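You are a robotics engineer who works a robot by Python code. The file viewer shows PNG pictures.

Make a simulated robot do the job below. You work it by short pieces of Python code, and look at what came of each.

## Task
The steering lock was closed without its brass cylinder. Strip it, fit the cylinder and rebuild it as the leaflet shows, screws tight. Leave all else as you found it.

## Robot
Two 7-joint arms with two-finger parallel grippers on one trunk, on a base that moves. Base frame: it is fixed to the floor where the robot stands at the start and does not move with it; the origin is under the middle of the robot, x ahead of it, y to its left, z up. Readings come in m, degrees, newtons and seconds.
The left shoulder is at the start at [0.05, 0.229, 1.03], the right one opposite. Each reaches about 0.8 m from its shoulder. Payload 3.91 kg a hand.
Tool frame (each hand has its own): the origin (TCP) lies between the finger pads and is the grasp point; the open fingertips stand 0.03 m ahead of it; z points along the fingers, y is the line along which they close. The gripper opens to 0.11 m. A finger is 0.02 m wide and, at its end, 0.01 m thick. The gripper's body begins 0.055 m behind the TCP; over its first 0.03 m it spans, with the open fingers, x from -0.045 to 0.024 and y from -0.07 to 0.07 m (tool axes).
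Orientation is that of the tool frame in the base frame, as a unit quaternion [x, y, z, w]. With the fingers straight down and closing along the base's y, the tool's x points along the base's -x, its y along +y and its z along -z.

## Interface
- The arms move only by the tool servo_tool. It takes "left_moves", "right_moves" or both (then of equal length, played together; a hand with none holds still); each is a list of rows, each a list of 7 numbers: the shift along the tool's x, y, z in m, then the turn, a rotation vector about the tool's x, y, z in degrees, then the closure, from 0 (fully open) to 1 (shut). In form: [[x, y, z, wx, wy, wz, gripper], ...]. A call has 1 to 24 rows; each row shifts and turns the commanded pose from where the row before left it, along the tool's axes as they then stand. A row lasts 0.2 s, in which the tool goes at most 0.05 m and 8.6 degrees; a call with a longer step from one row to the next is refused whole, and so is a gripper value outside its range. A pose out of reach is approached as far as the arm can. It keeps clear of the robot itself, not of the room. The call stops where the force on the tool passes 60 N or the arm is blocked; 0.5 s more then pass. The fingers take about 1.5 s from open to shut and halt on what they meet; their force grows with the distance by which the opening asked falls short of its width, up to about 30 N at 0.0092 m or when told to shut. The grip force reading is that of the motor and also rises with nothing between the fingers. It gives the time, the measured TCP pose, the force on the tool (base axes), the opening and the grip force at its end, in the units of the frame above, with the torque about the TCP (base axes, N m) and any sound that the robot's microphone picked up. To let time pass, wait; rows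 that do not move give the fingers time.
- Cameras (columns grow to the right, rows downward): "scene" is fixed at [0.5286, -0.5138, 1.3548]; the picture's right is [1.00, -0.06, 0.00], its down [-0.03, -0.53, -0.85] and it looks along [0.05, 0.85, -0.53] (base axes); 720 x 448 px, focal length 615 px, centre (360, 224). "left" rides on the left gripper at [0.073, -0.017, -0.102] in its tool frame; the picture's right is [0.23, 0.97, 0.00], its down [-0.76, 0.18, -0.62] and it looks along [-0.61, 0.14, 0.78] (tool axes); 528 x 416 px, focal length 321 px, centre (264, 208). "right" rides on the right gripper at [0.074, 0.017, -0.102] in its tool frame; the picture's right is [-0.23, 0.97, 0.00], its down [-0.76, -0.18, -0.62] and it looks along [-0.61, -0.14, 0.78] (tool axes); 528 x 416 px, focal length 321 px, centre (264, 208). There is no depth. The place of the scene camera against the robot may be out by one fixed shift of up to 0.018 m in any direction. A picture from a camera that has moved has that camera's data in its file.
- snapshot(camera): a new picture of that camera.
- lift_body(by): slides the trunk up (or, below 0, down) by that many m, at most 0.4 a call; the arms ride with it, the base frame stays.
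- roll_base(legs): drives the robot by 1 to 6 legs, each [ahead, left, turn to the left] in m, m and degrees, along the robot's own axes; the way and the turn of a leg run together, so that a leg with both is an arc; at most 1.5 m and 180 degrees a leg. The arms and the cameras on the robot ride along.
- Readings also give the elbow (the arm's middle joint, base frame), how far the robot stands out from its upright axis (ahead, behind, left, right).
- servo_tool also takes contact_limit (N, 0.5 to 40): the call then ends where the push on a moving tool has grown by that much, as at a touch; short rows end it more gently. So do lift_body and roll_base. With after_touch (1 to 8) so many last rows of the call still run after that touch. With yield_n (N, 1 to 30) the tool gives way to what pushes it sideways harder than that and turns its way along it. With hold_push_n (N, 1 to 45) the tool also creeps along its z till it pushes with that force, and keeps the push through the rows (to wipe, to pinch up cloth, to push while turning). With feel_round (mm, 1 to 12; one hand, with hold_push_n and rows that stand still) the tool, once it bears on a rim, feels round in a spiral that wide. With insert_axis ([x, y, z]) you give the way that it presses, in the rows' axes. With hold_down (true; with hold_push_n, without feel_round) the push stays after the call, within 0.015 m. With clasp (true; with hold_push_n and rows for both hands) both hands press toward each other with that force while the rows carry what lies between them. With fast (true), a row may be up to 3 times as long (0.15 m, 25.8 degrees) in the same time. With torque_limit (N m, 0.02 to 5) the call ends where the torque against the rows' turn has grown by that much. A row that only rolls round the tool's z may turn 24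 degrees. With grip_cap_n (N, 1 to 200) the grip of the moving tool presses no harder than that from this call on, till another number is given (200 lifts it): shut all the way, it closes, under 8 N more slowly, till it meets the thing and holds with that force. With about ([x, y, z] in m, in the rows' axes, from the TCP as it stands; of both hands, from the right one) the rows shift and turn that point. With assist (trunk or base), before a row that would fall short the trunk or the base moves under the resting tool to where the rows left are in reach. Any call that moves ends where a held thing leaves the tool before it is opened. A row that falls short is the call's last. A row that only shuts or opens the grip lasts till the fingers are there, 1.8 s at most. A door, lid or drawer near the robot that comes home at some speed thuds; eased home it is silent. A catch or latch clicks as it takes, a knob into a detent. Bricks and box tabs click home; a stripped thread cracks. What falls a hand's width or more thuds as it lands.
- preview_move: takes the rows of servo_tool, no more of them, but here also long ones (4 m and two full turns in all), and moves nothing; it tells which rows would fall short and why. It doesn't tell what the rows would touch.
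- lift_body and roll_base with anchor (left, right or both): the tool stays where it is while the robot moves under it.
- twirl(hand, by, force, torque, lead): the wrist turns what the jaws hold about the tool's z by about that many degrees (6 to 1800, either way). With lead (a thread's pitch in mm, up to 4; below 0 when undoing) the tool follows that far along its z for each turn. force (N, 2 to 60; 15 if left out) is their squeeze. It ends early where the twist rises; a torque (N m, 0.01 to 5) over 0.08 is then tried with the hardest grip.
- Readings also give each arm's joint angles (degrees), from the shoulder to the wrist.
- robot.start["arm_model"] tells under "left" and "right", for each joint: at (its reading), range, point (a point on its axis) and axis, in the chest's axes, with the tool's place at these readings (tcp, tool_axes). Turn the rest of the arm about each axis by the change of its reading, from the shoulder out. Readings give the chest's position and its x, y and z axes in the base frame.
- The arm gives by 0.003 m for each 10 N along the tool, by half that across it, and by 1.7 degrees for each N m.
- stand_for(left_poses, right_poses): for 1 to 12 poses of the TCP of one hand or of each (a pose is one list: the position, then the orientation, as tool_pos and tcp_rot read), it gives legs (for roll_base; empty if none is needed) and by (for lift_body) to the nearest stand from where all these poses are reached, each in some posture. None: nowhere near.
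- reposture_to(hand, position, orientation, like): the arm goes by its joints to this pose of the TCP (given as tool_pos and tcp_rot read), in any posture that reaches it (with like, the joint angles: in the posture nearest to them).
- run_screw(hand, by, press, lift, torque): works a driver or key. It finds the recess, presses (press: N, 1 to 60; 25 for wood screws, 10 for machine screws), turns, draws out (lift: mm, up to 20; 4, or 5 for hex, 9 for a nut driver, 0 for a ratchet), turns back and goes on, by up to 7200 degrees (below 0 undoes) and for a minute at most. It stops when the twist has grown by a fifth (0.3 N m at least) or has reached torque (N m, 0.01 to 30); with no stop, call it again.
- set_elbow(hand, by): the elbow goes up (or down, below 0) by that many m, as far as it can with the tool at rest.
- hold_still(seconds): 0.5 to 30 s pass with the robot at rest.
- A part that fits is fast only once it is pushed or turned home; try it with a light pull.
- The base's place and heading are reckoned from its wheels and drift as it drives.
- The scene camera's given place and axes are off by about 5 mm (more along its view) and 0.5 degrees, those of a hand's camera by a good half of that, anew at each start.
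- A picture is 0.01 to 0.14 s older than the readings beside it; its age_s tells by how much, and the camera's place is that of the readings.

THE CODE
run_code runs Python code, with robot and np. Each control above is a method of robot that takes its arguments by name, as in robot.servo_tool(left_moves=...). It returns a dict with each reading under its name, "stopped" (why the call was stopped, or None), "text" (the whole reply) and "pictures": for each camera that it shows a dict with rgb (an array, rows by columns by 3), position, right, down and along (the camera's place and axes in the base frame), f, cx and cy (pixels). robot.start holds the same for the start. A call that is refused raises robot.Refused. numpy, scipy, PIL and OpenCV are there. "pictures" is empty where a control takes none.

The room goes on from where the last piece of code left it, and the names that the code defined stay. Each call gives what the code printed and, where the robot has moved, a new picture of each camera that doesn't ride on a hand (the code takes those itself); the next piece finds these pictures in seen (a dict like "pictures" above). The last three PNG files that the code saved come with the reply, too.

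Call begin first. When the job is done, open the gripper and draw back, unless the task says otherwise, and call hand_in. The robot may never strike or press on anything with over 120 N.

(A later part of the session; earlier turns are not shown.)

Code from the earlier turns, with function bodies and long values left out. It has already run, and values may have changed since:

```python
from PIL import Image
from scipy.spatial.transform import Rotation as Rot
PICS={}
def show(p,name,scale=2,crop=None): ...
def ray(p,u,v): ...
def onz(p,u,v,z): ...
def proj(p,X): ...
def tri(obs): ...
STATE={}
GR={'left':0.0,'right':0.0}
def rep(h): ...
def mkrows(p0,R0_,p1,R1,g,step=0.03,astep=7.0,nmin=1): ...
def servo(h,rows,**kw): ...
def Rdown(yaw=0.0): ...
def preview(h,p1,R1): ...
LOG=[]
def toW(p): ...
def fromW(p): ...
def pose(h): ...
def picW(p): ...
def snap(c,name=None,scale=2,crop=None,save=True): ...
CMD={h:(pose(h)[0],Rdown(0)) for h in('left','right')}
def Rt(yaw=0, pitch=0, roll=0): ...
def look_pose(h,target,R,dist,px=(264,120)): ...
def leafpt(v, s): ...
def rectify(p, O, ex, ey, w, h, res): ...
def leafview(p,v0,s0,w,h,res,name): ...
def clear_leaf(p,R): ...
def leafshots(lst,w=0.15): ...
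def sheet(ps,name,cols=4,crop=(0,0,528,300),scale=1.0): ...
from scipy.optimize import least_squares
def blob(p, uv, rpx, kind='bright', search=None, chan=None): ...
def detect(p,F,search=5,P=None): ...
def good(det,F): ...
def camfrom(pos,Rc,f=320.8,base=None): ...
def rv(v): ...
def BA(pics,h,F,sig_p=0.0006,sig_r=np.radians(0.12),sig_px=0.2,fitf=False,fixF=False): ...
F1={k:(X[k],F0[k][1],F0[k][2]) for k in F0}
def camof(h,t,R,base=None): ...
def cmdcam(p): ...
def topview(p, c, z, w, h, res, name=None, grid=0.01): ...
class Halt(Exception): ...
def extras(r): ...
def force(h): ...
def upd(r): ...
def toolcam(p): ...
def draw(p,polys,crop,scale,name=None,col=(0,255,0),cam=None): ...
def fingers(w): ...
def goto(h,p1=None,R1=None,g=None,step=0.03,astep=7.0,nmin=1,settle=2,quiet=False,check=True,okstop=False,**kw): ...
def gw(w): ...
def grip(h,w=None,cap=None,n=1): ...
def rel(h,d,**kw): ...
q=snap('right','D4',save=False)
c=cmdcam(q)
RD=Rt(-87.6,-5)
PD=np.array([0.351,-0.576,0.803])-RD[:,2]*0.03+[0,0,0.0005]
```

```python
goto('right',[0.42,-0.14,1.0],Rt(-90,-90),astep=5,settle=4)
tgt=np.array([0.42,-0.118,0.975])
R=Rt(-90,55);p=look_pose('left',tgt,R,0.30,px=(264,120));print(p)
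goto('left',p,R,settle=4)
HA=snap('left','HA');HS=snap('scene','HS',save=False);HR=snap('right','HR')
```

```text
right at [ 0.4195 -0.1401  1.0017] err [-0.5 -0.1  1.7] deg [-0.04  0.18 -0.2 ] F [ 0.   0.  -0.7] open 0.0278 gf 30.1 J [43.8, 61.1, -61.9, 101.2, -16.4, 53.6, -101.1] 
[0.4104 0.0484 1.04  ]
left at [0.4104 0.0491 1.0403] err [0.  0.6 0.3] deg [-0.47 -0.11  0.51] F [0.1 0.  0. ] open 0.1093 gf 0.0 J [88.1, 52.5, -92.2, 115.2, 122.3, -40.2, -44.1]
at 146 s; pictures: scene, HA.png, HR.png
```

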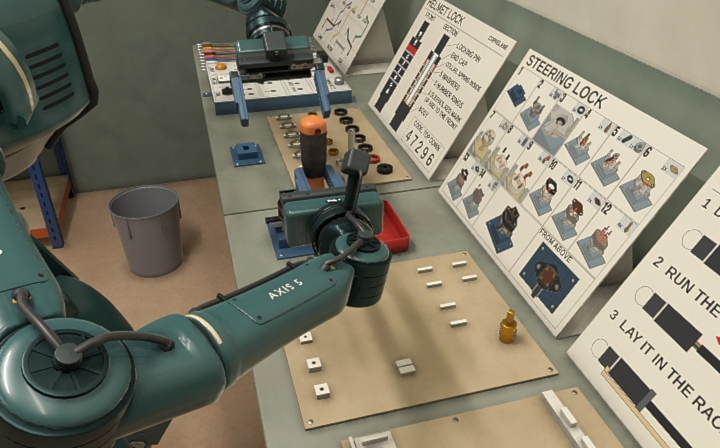

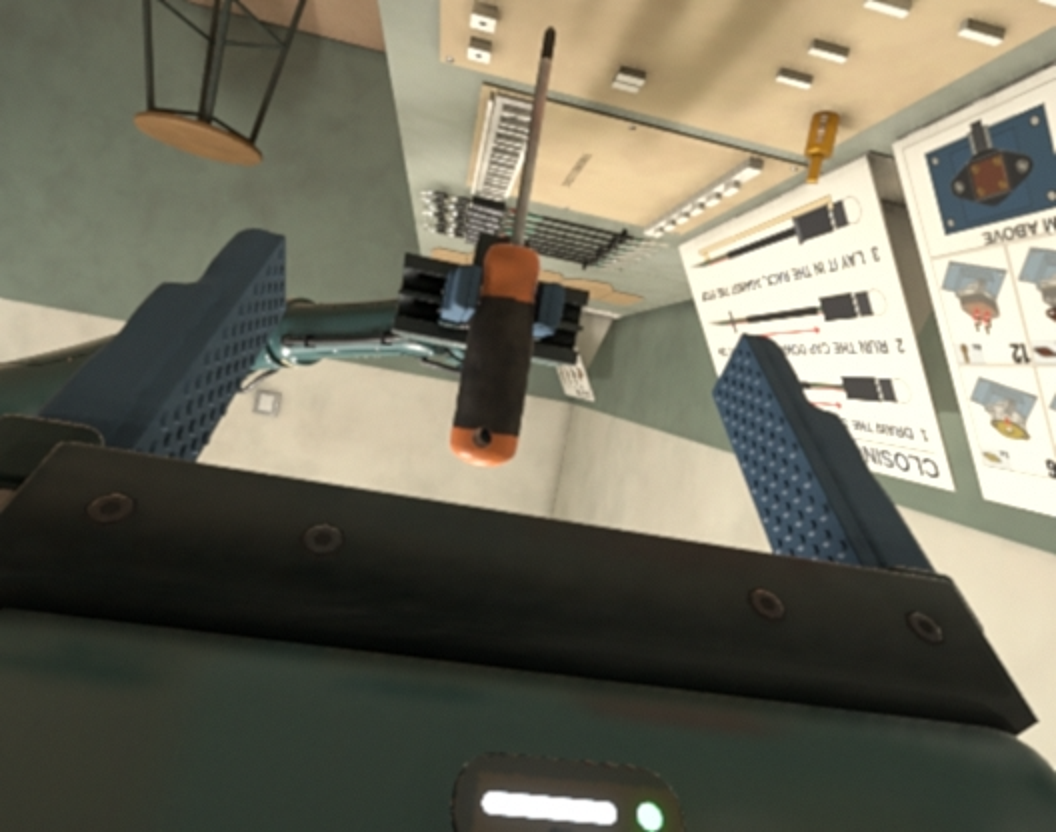

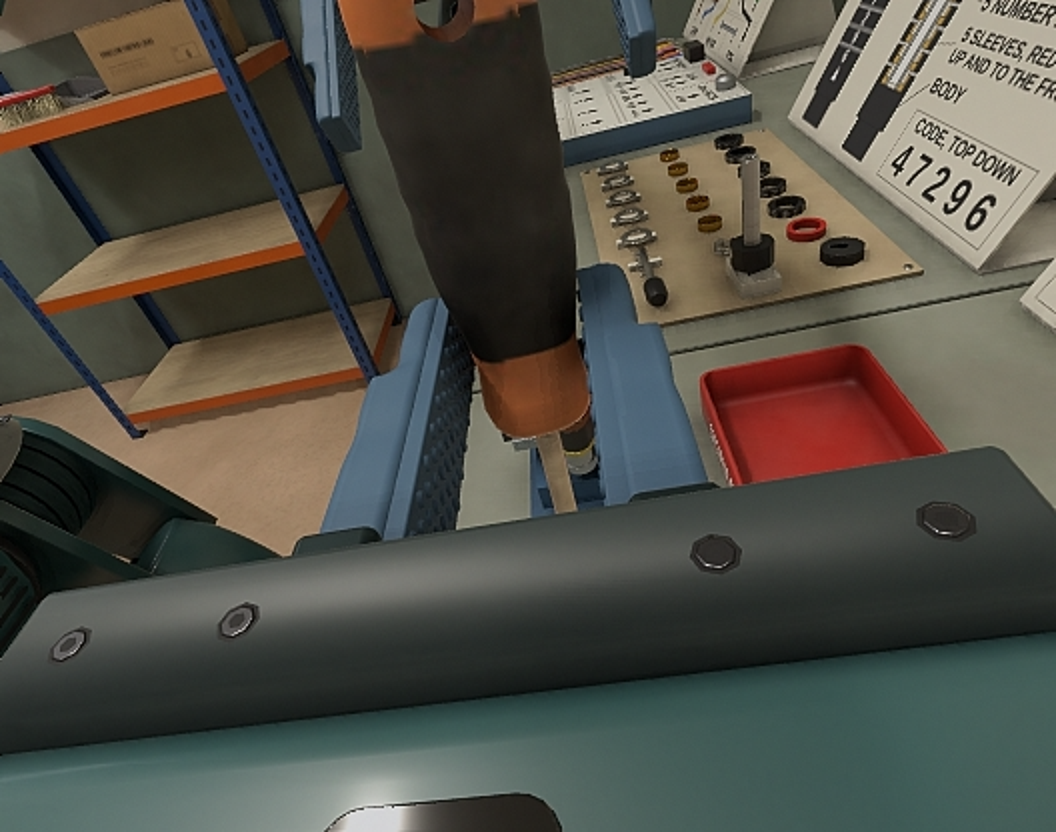

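```python
for nm,yaw in(('HB',-60),('HC',-120)):
    R=Rt(yaw,50);p=look_pose('left',tgt,R,0.29,px=(264,120));print(p)
    goto('left',p,R,settle=4)
    q=snap('left',nm,save=False);show(q,nm,4,(180,0,340,270))
show(HA,'HA',4,(180,0,340,270))
Image.fromarray(np.hstack([np.array(Image.open(k+'.png')) for k in('HA','HB','HC')])).save('t.png')
import os
for k in('HA','HB','HC'): os.remove(k+'.png')
```

```text
[0.3372 0.0081 1.0513]
left at [0.3356 0.0086 1.0515] err [-1.6  0.4  0.2] deg [-0.52  0.38  0.4 ] F [-0.1 -0.3 -0. ] open 0.1093 gf 0.2 J [101.3, 44.5, -100.7, 142.5, 52.5, -45.7, 57.0] 
[0.4878 0.0168 1.0513]
left at [0.4872 0.0194 1.053 ] err [-0.6  2.6  1.7] deg [-0.39  0.12  0.21] F [ 0.3  0.  -0.1] open 0.1093 gf 0.1 J [88.0, 25.9, -87.4, 71.8, 136.9, -78.3, -78.8]
at 151 s; pictures: scene, t.png
```

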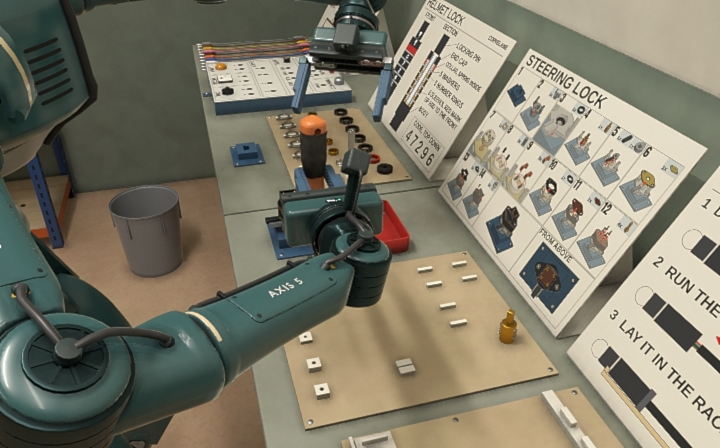

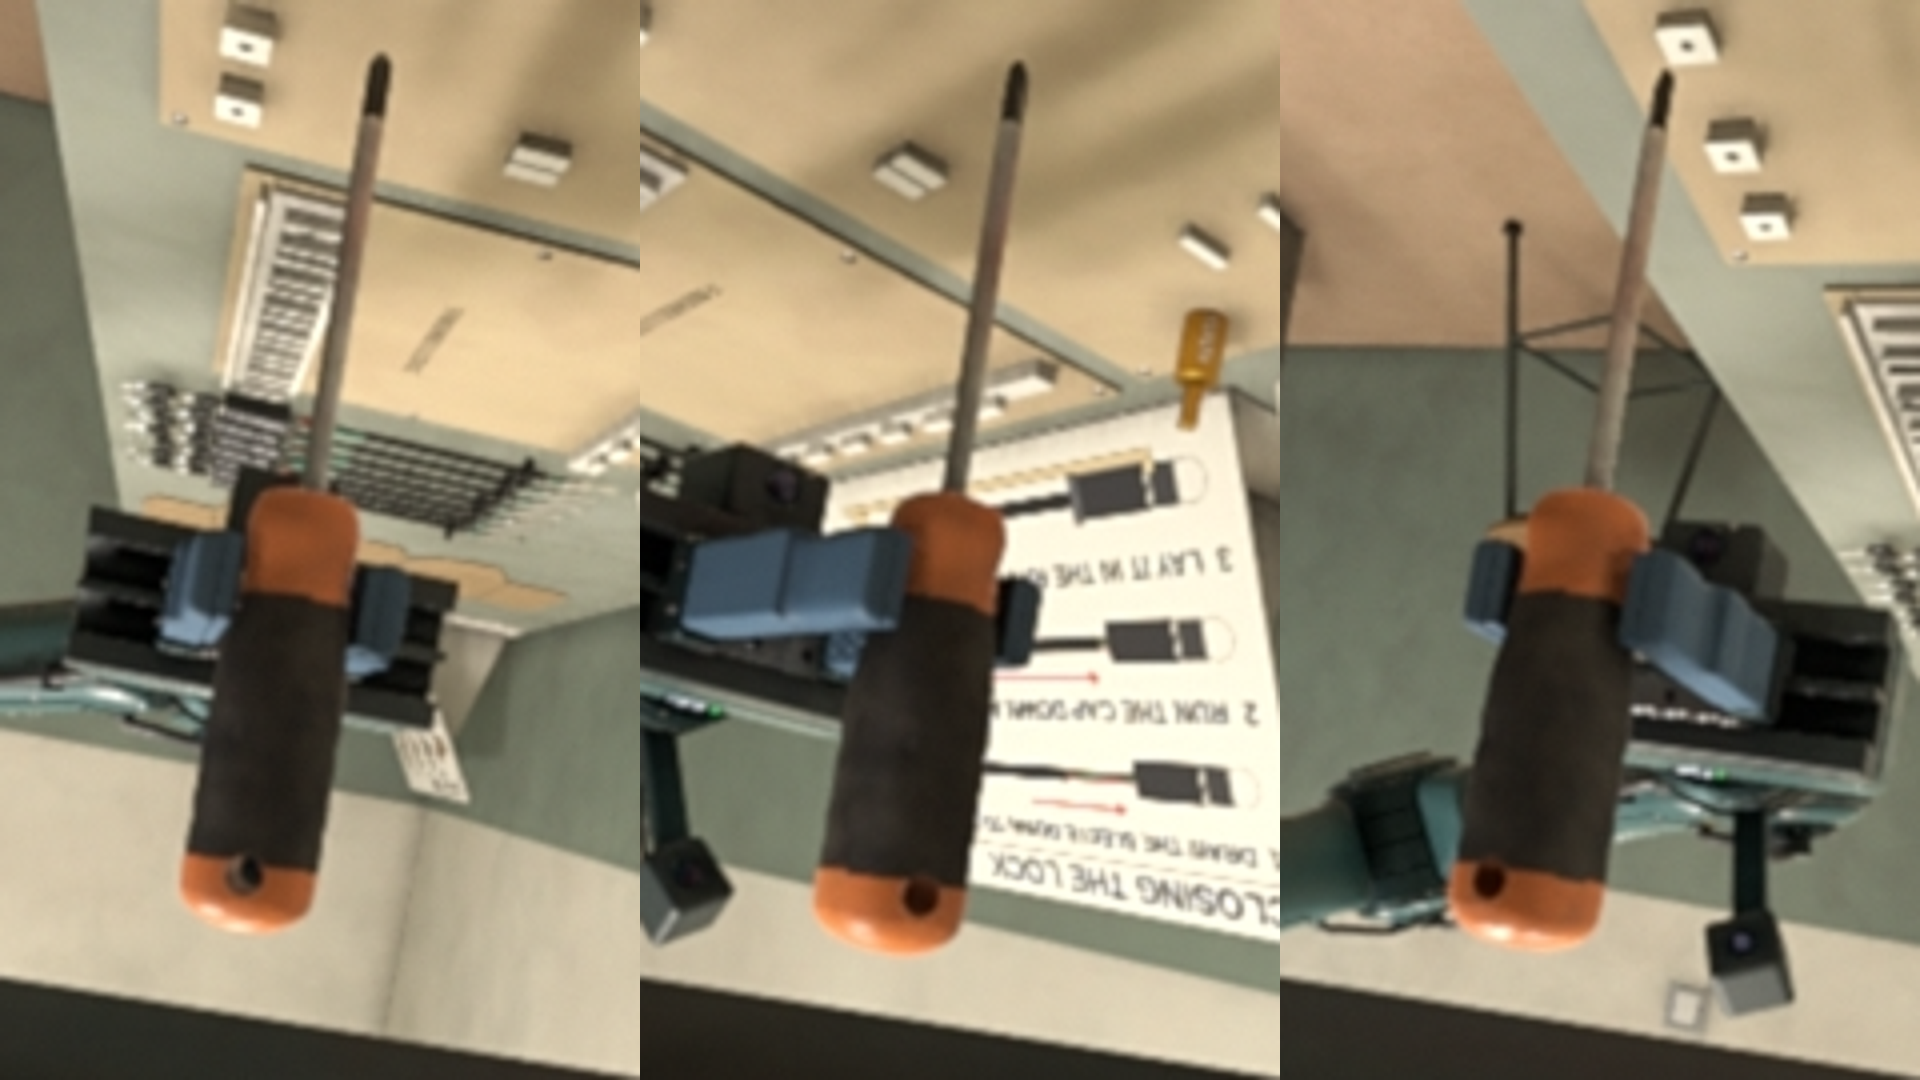

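```python
def meascam(p): return camof(p['cam'],*p['meas'],base=p)
cs=[meascam(PICS[k]) for k in('HA','HB','HC')]
def T3(pts): return tri([(c,180+(u-640*i)/4,v/4) for i,(c,(u,v)) in enumerate(zip(cs,pts))])
tip=T3([(382,52),(1020,60),(1668,70)]);print(tip)
neck=T3([(316,490),(954,492),(1599,488)]);print(neck)
rear=T3([(246,895),(889,912),(1525,912)]);print(rear)
end=T3([(242,934),(884,953),(1520,949)]);print(end)
ax=tip[0]-rear[0];print(np.linalg.norm(ax),ax/np.linalg.norm(ax))
def resync_rot(h,n=5):
    L=[l for l in LOG if l[0]==h][-n:]
    e=np.mean([Rot.from_matrix(l[4]@l[2].T).as_rotvec() for l in L],0);print('rot fix',np.degrees(e))
    CMD[h]=(CMD[h][0],rv(e)@CMD[h][1])
resync_rot('left',4)
```

```text
(array([ 0.4161, -0.1215,  0.8759]), [[-1.4, -0.3], [0.6, 0.7], [0.8, -0.4]])
(array([ 0.4187, -0.1188,  0.9756]), [[-1.6, -0.7], [1.0, 0.6], [1.0, 0.2]])
(array([ 0.4198, -0.1158,  1.0712]), [[-1.1, -0.1], [0.5, 1.3], [1.0, -1.1]])
(array([ 0.4204, -0.1155,  1.08  ]), [[-1.2, -0.5], [0.7, 1.0], [0.9, -0.4]])
0.1953940355331275 [-0.019  -0.0288 -0.9994]
rot fix [-0.4635  0.083   0.36  ]
at 151 s; pictures: none, as the robot has not moved
```

```python
def alignz(R,z):
    z=np.array(z,float)/np.linalg.norm(z);a=np.cross(R[:,2],z);s=np.linalg.norm(a)
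    return R if s<1e-9 else rv(a/s*np.arcsin(s))@R
axd=ax/np.linalg.norm(ax)
RH=alignz(Rt(-90),axd);PH=rear[0]+axd*0.020
goto('left',[0.43,0.02,1.125],Rt(-90,10),g=gw(0.06))
goto('left',PH-axd*0.075,RH,settle=4)
q=snap('left','HD',save=False)
def circ(c,r,ex=(1,0,0),ey=(0,1,0),n=48):
    t=np.linspace(0,2*np.pi,n+1);return [np.array(c)+r*(np.cos(a)*np.array(ex)+np.sin(a)*np.array(ey)) for a in t]
draw(q,[circ(rear[0],0.0155),circ(neck[0]+[0,0,0.01],0.0125),[rear[0],tip[0]]],(130,0,400,270),4,'t',cam=cmdcam(q))
snap('right','HR2')
```

```text
left at [0.4297 0.0233 1.1251] err [-0.3  3.3  0.1] deg [-0.11  0.1  -0.07] F [-0.  -0.  -0.1] open 0.0599 gf 0.1 J [119.4, 22.4, -101.4, 94.9, 120.6, -79.1, -21.0] 
left at [ 0.4196 -0.1128  1.1263] err [-1.3  1.4  0.2] deg [ 0.13 -0.11  0.14] F [ 0.3 -0.1  0.2] open 0.0599 gf 0.1 J [119.3, -6.7, -100.7, 69.1, 123.6, -87.1, -17.3]
at 155 s; pictures: scene, t.png, HR2.png
```

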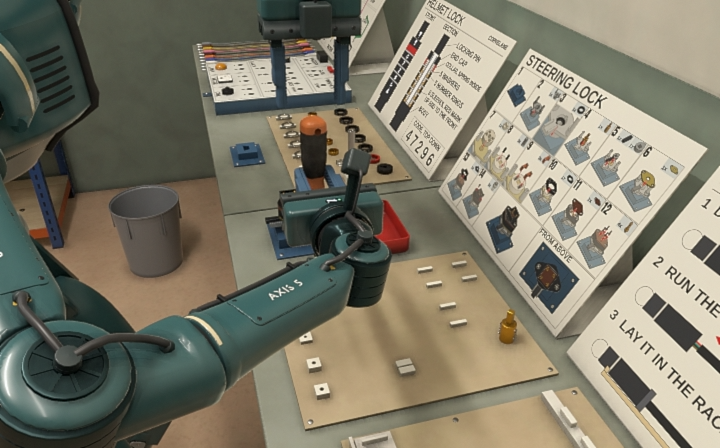

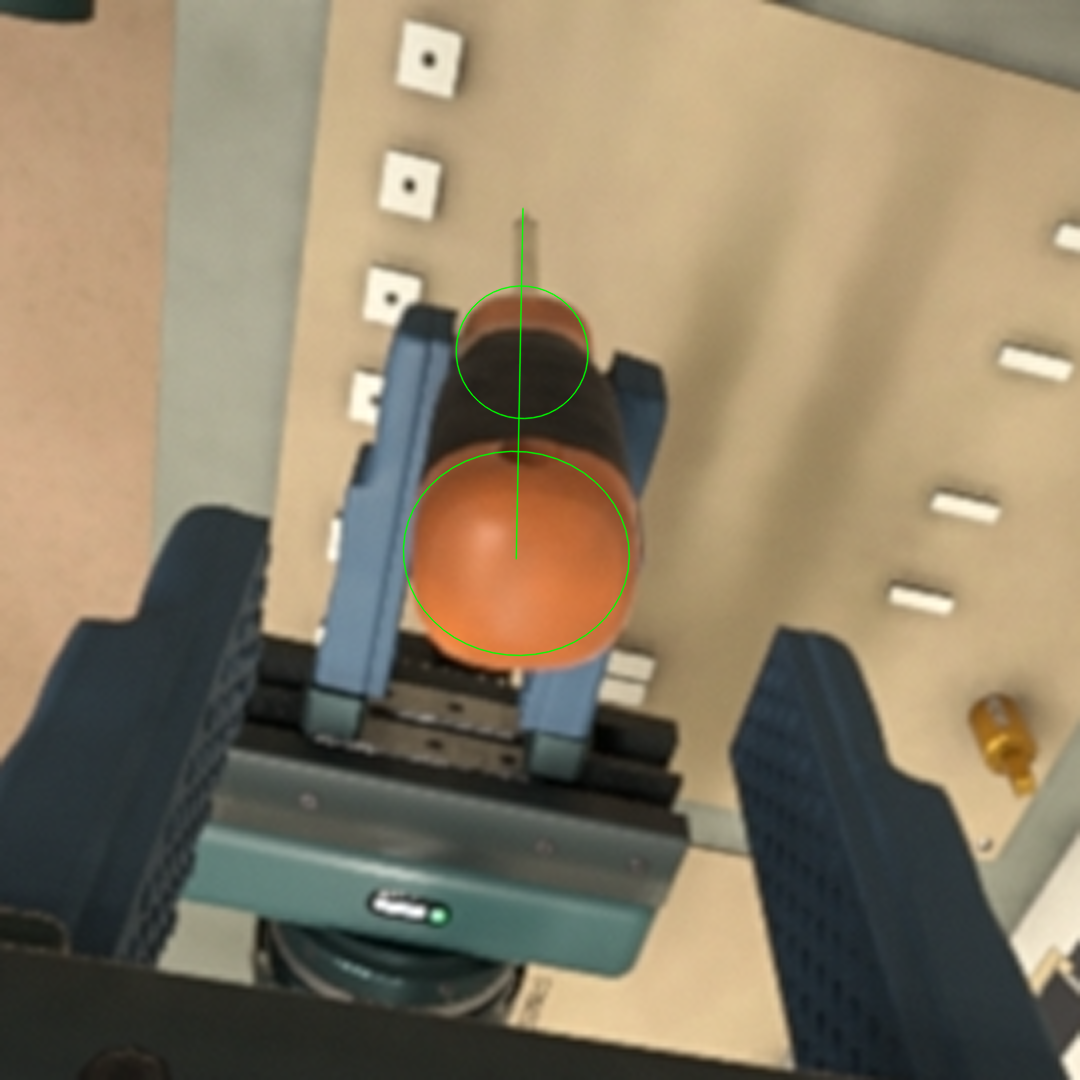

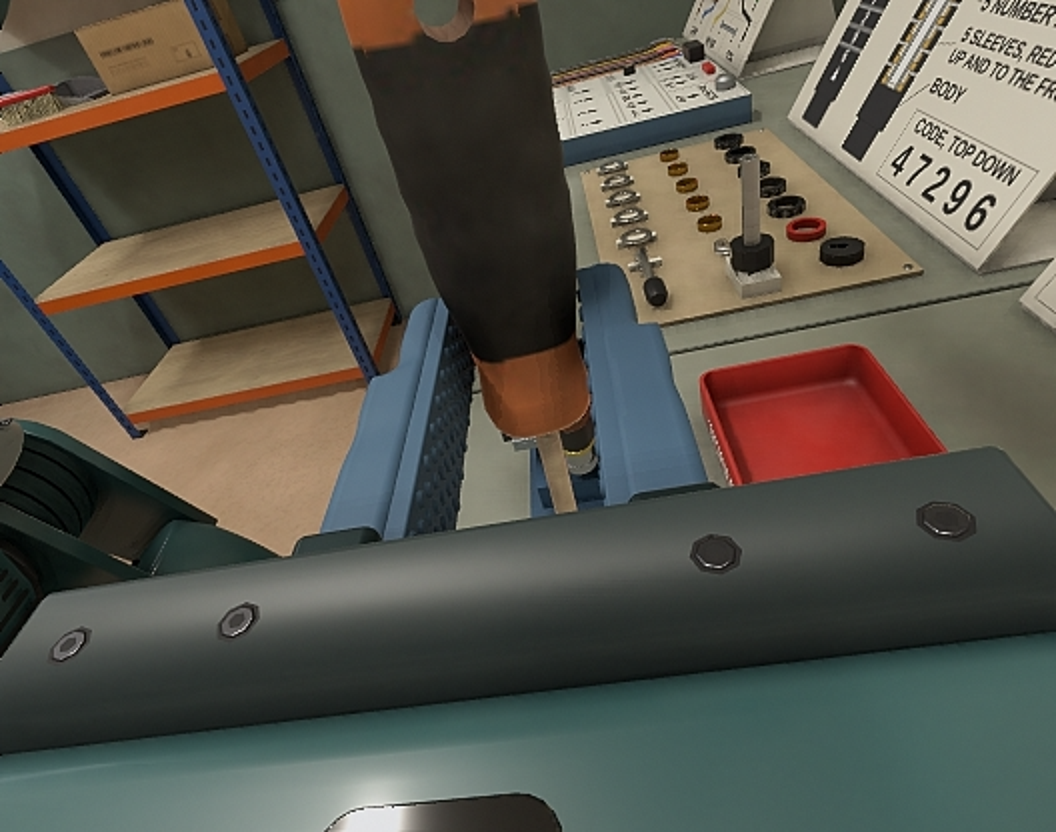

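```python
PH=PH+[0.001,-0.001,0]
goto('left',PH-axd*0.05,RH,quiet=True)
goto('left',PH,RH,step=0.005,contact_limit=5,settle=3)
qa=snap('left','HE',save=False);qb=snap('right','HR3',save=False)
grip('left',0.036)
grip('left',None,n=2)
print(force('right'),STATE['right_moment'])
qc=snap('left','HF',save=False);qd=snap('right','HR4',save=False)
sheet([qa,qb,qc,qd],'t',2,crop=(100,0,428,300),scale=2)
```

```text
left at [ 0.4203 -0.115   1.0525] err [-0.2  2.4  1.3] deg [ 0.06 -0.02  0.3 ] F [-0.3  0.1  0. ] open 0.0599 gf 0.0 J [113.8, -7.2, -106.2, 74.0, 119.9, -78.3, -15.0] 
left grip: open 0.036 gf 0.0 F [-0.1  0.1  0. ] M [0.01, 0.0, -0.03] pos [ 0.4204 -0.1149  1.0524] 
left grip: open 0.0328 gf 29.6 F [ 0.2  0.2 -0.2] M [-0.02, 0.04, 0.0] pos [ 0.42   -0.1149  1.0522] 
[-0.1802  0.0185 -0.79  ] [0.04, -0.01, -0.02]
at 161 s; pictures: scene, t.png
```

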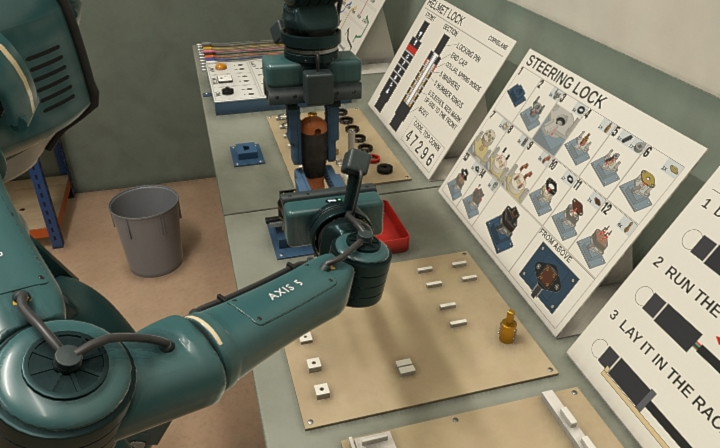

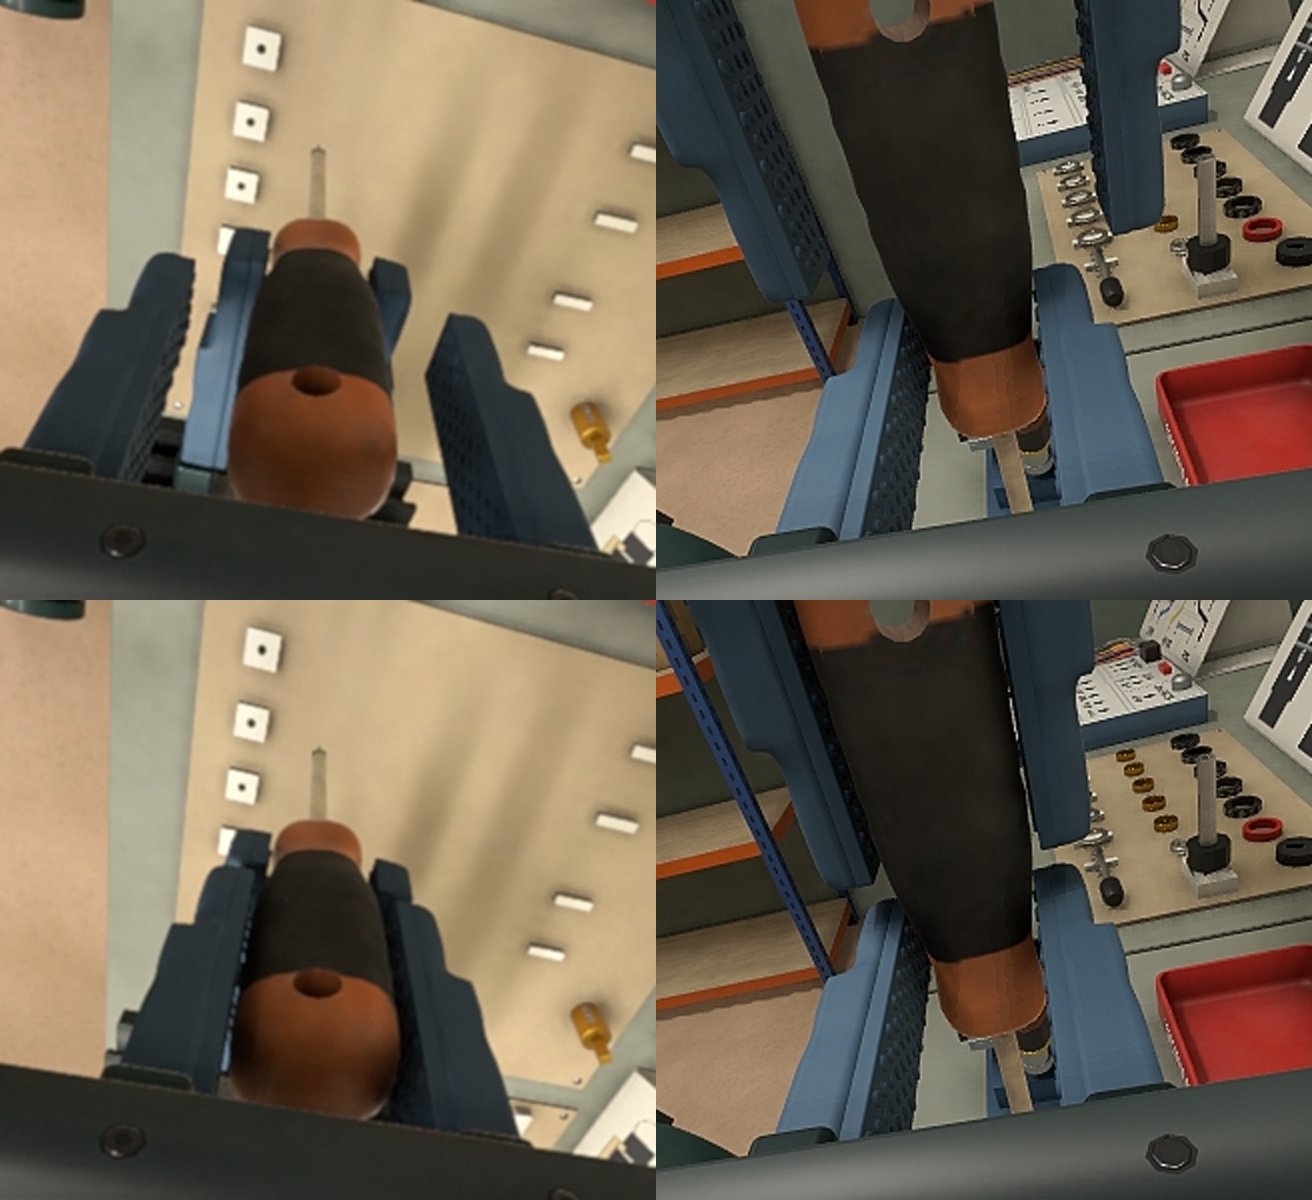

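```python
HANDOVER=dict(R=(CMD['right'][0].copy(),CMD['right'][1].copy()),L=(CMD['left'][0].copy(),CMD['left'][1].copy()))
grip('right',0.06)
rel('right',[0,-0.07,0],step=0.015)
grip('right',0.11)
goto('left',[0.42,-0.085,1.052],Rt(-90),settle=3)
tipw=np.array([0.42,-0.085,0.877])
R=Rt(-90,-65);p=look_pose('right',tipw,R,0.19,px=(264,170));print(p)
goto('right',p,R,settle=3)
snap('right','TP0');snap('left','TL0')
```

```text
right grip: open 0.0597 gf 0.1 F [-0.2 -0.  -0. ] M [0.01, -0.04, 0.0] pos [ 0.4195 -0.1401  1.0016] 
right at [ 0.4201 -0.2114  1.0022] err [ 0.1 -1.4  2.2] deg [-0.15  0.19 -0.32] F [-0.1 -0.2 -0.1] open 0.0597 gf 0.0 J [41.4, 67.1, -58.7, 95.5, -12.9, 65.0, -103.7] 
right grip: open 0.11 gf 0.0 F [-0.1 -0.1  0.2] M [0.01, 0.02, -0.02] pos [ 0.4201 -0.2115  1.0023] 
left at [ 0.4208 -0.0831  1.0532] err [0.8 1.9 1.2] deg [0.18 0.14 0.14] F [-0.2  0.3  0.4] open 0.0328 gf 30.1 J [114.8, -2.0, -106.6, 80.5, 118.2, -78.5, -13.9] 
[ 0.4271 -0.1278  0.9238]
right at [ 0.4251 -0.1271  0.9262] err [-2.   0.6  2.4] deg [ 0.07 -0.07 -0.01] F [-0.1  0.3 -0.3] open 0.11 gf 0.0 J [54.6, 58.7, -74.5, 101.6, -44.4, 47.0, -82.1]
at 168 s; pictures: scene, TP0.png, TL0.png
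```

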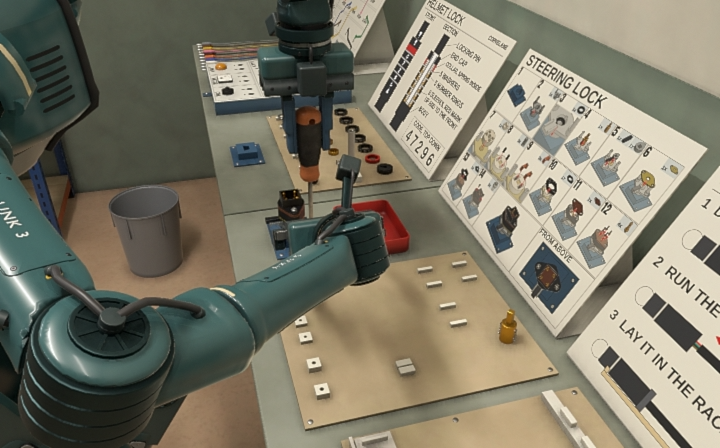

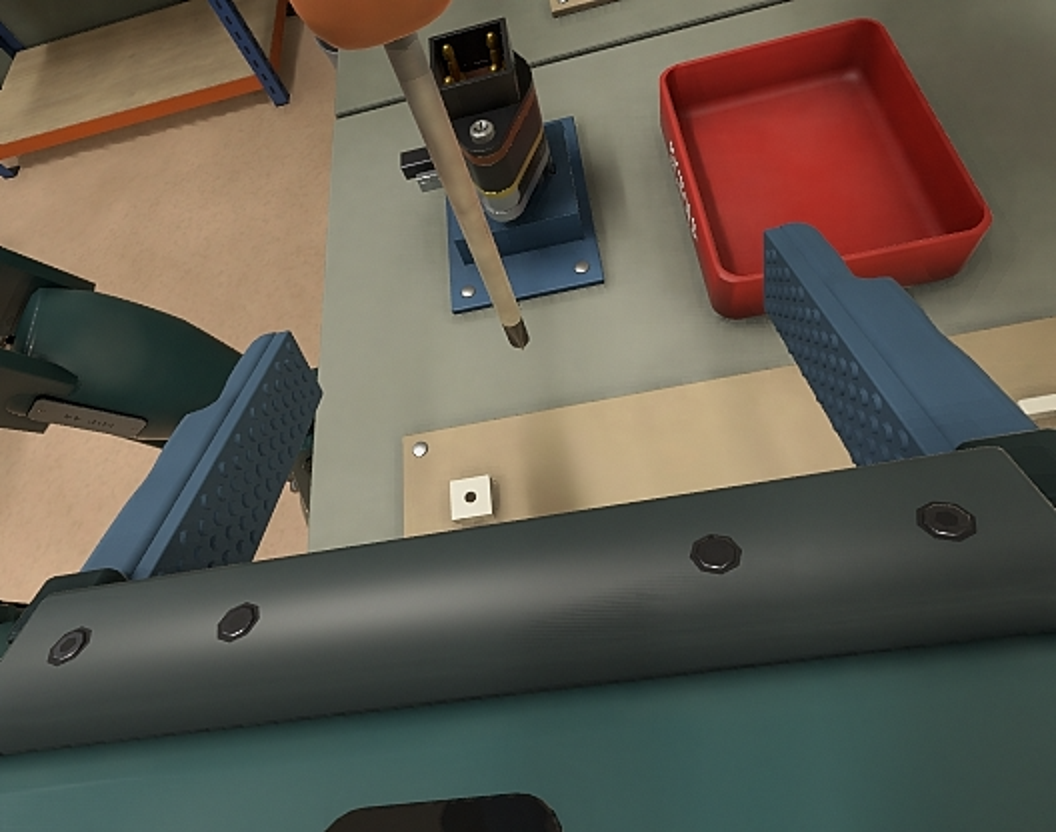

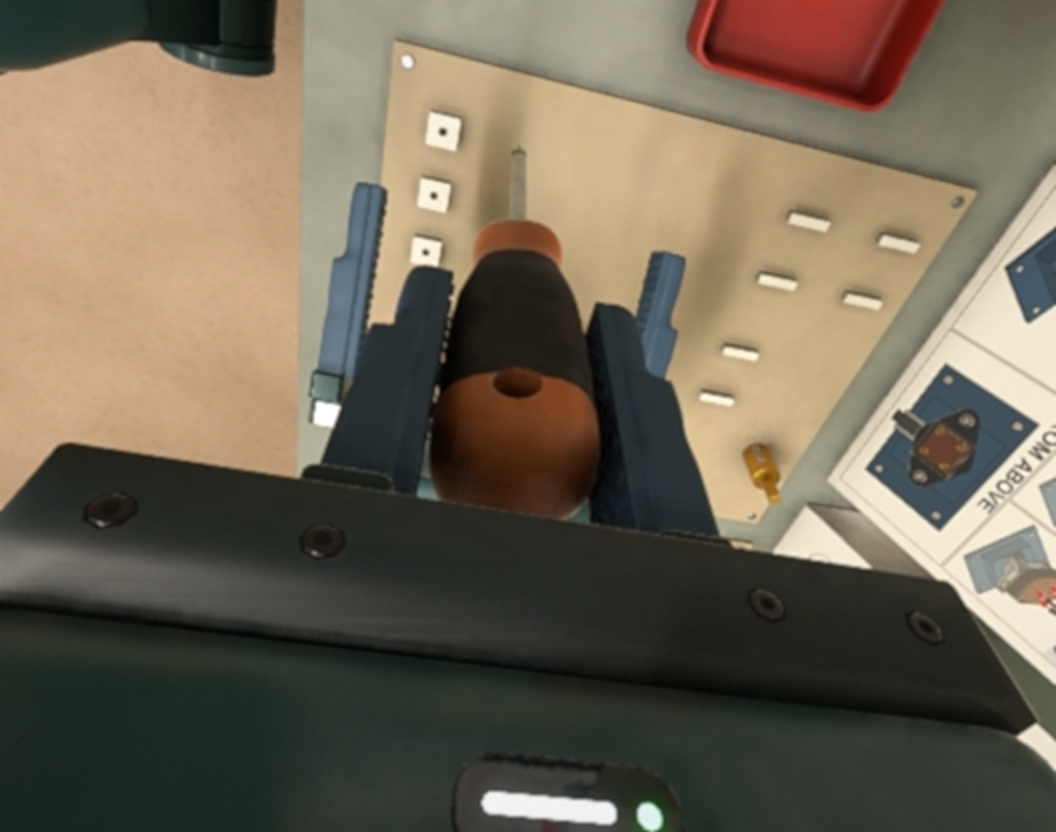

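```python
TP=[]
for yaw in(-180,-135,-90,-45,0):
    goto('left',None,Rt(yaw),quiet=True,settle=4,astep=8.5)
    q=snap('right','TP%d'%yaw,save=False);q['other']=pose('left');q['ocmd']=CMD['left'];TP.append(q);print(pose('left')[0],STATE['left_joint angles'])
sheet(TP,'t',5,crop=(235,140,285,190),scale=7)
```

```text
[ 0.4207 -0.0832  1.0529] [107.6, -0.4, -98.1, 80.8, 108.8, -85.1, -100.7]
[ 0.4211 -0.0835  1.0529] [111.0, -1.1, -102.2, 80.8, 113.0, -81.7, -57.1]
[ 0.4205 -0.083   1.053 ] [115.1, -2.2, -107.1, 80.8, 118.3, -78.0, -13.8]
[ 0.4204 -0.0834  1.0532] [119.7, -3.9, -112.6, 80.7, 124.6, -73.9, 28.4]
[ 0.42   -0.0826  1.0524] [125.0, -6.2, -119.1, 80.9, 132.7, -69.1, 69.6]
at 180 s; pictures: scene, t.png
```

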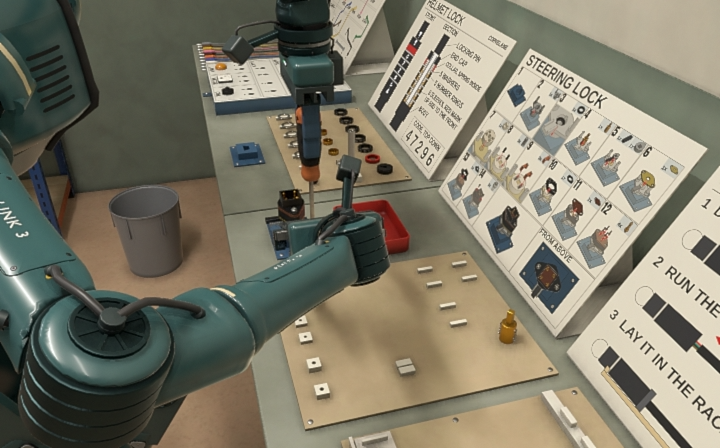

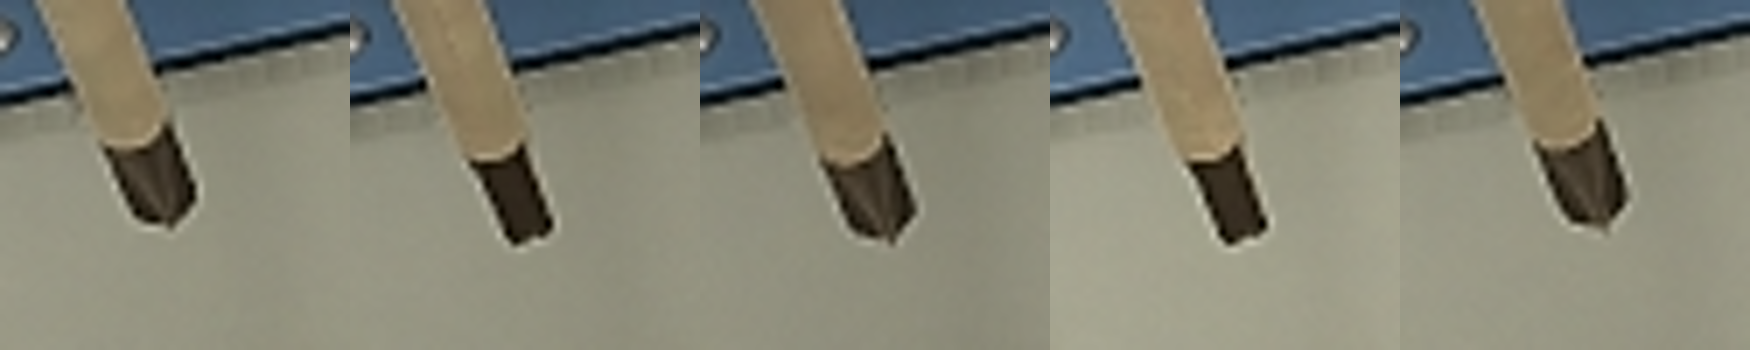

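```python
TIP=np.array([-0.0015,0.0,0.1755])
sR=np.array([0.4126,0.0166,0.8755]);sL=np.array([0.4124,0.0749,0.8755])
def localize(p,F,search=6,sig_p=0.002,sig_r=np.radians(0.25),verbose=True,prior=None):
    h=p['cam'];t0,Rr=prior or p['cmd']
    t,R=t0,Rr
    for it,s in enumerate((search,3)):
        c=camof(h,t,R);obs=good(detect(p,F,s,P=c),F)
        def res(x):
            c=camof(h,t0+x[:3],rv(x[3:])@Rr);r=[]
            for k,uv in obs.items(): r+=list((proj(c,F[k][0])-uv)/0.15)
            return np.array(r+list(x[:3]/sig_p)+list(x[3:]/sig_r))
        sol=least_squares(res,np.zeros(6),x_scale=1e-3,loss='soft_l1',f_scale=2)
        t,R=t0+sol.x[:3],rv(sol.x[3:])@Rr
    c=camof(h,t,R,base=p);c['pose']=(t,R)
    if verbose: print('loc',h,list(obs),'rms',np.sqrt((sol.fun[:-6]**2).mean()*0.0225).round(2) if obs else '-','true-cmd',(sol.x[:3]*1e3).round(2),np.degrees(sol.x[3:]).round(2))
    return c
goto('left',[0.42,-0.085,1.085],Rt(-90),astep=8.5)
RL=Rt(-90)
goto('left',sR+[0,0,0.03]-RL@TIP,RL)
R=Rt(-90,-70);p=look_pose('right',sR,R,0.185,px=(264,110));print(p)
goto('right',p,R,settle=3)
goto('left',sR+[0,0,0.008]-RL@TIP,RL,step=0.005,contact_limit=3,settle=3)
qa=snap('left','A',save=False);qb=snap('right','B',save=False)
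ca=localize(qa,F1);cb=localize(qb,F1)
tw=ca['pose'][0]+ca['pose'][1]@TIP;print('tip',tw,(tw-sR)*1e3)
a=draw(qa,[[tw],([sR],(255,0,0))],(200,20,330,150),6,cam=ca);b=draw(qb,[[tw],([sR],(255,0,0))],(200,40,330,170),6,cam=cb)
Image.fromarray(np.hstack([a,b])).save('t.png');show(qb,'B')
```

```text
left at [ 0.4199 -0.0829  1.0858] err [-0.1  2.1  0.8] deg [ 0.07 -0.09 -0.18] F [-0.5  0.3 -0.8] open 0.0328 gf 30.3 J [117.2, -1.7, -103.9, 78.9, 119.7, -82.2, -15.0] 
left at [0.4122 0.0186 1.0827] err [-0.4  0.5  1.7] deg [-0.02 -0.16 -0.02] F [-0.2  0.4 -1.1] open 0.0328 gf 30.2 J [119.6, 16.8, -106.4, 97.8, 117.3, -80.1, -15.5] 
[ 0.4124 -0.0507  0.8926]
right at [ 0.4129 -0.0488  0.8948] err [0.5 1.9 2.2] deg [ 0.2 -0.  -0.2] F [0.1 0.  0. ] open 0.11 gf 0.1 J [49.1, 48.5, -75.8, 101.0, -46.9, 37.0, -83.1] 
left at [0.4119 0.0187 1.0603] err [-0.7  0.6  1.3] deg [-0.02 -0.16 -0.02] F [ 0.2  0.1 -0.8] open 0.0328 gf 30.5 J [118.1, 16.5, -108.3, 99.1, 115.6, -77.3, -14.8] 
loc left ['bFR', 'sR'] rms 0.08 true-cmd [ 0.19 -1.65  0.05] [ 0.36 -0.16 -0.11]
loc right ['bBR'] rms 0.0 true-cmd [1.12 0.12 0.12] [ 0.   -0.03 -0.01]
tip [0.4133 0.0161 0.8835] [ 0.6726 -0.5382  8.044 ]
at 187 s; pictures: scene, t.png, B.png
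```

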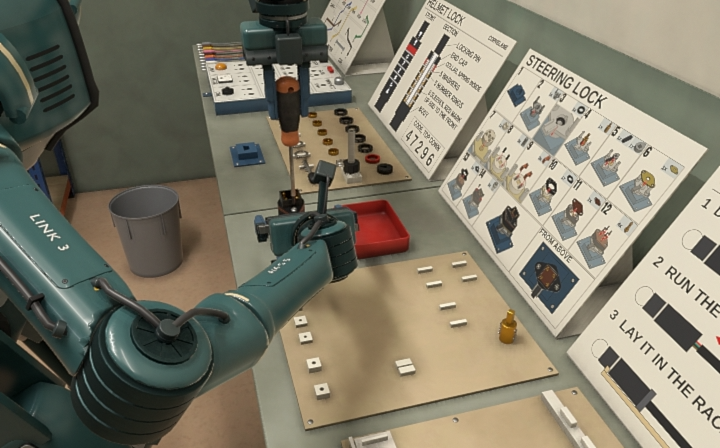

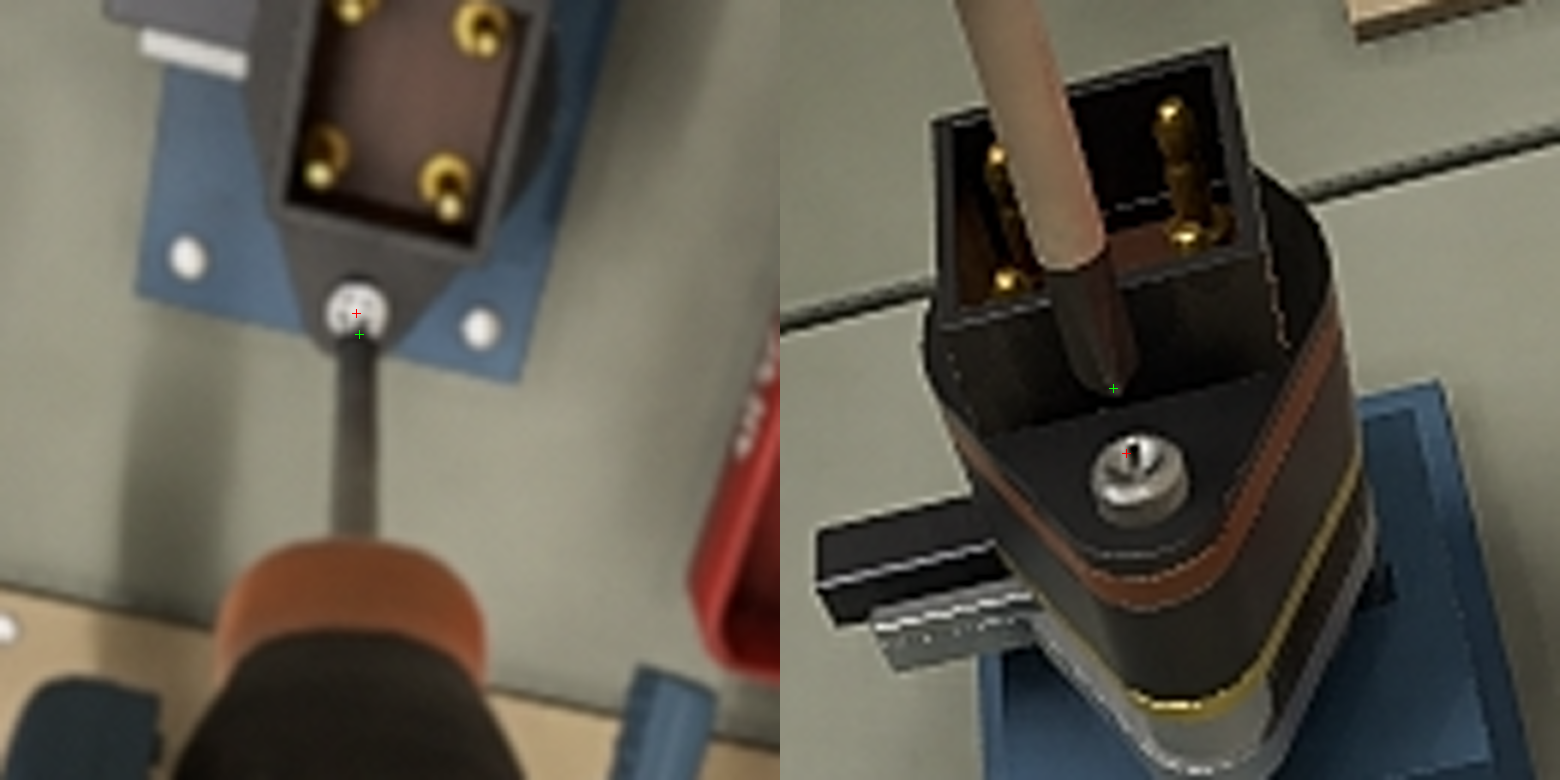

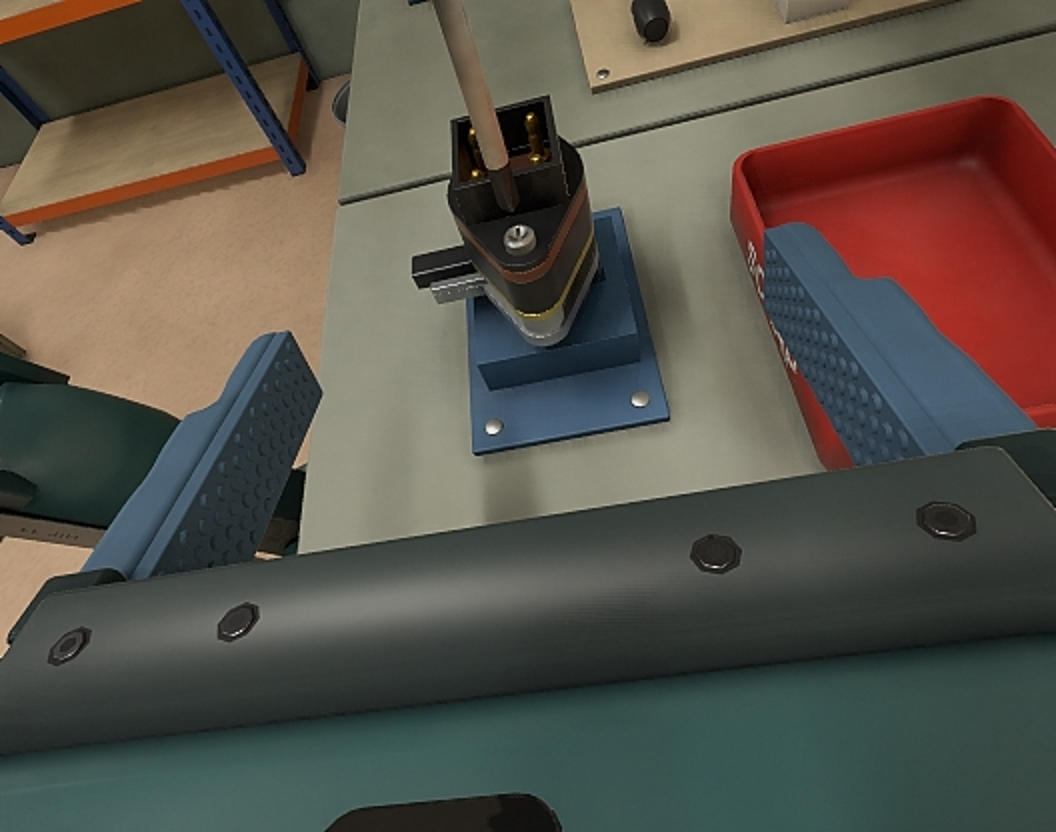

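```python
goto('left',CMD['left'][0]+[-0.0004,0.0004,-0.003],quiet=True)
SCREW0=(CMD['left'][0].copy(),CMD['left'][1].copy())
B0=snap('right','B0',save=False)
r=upd(robot.run_screw(hand='left',by=-720,press=10,lift=4));print(r['text'])
print(pose('left'))
qa=snap('left','A',save=False);qb=snap('right','B',save=False)
sheet([B0,qb],'t',2,crop=(200,40,330,170),scale=6);show(qa,'A')
```

```text
time_s: 245.6
left_tool_pos: [0.4752, 0.3204, 1.0531]
left_tcp_rot: [-0.546, 0.838, -0.006, -0.004]
left_force: [0.7, 0.2, -1.7]
left_moment: [-0.01, 0.0, 0.0]
left_opening: 0.0328
left_gripper_force: 30.4
left_joint angles: [91.1, 17.7, -78.0, 99.0, 93.3, -101.2, 135.7]
left_elbow: [0.3536, 0.5916, 1.1812]
right_tool_pos: [0.4891, 0.2574, 0.8951]
right_tcp_rot: [0.515, 0.636, 0.362, -0.447]
right_force: [0.4, 0.1, 0.4]
right_moment: [0.0, 0.0, -0.01]
right_opening: 0.11
right_gripper_force: 0.1
right_joint angles: [49.1, 48.5, -75.9, 100.9, -46.8, 37.0, -83.3]
right_elbow: [0.3858, -0.1745, 1.0293]
trunk travel left (down, up): [-0.391, 0.112]
robot x, y, heading: [0.0753, 0.2182, 12.1]
stands out: [0.483, 0.295, 0.363, 0.516]
chest position: [0.0744, 0.2189, 1.1707]
chest axes: [[0.9775, 0.2109, 0.0], [-0.2109, 0.9775, -0.0001], [0.0, 0.0001, 1.0]]
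turned: -362.0
(array([0.4126, 0.0157, 1.0531]), array([[-0.5882, -0.8087, -0.0032],
       [-0.8086,  0.5881, -0.0141],
       [ 0.0133, -0.0057, -0.9999]]))
at 246 s; pictures: scene, t.png, A.png
```

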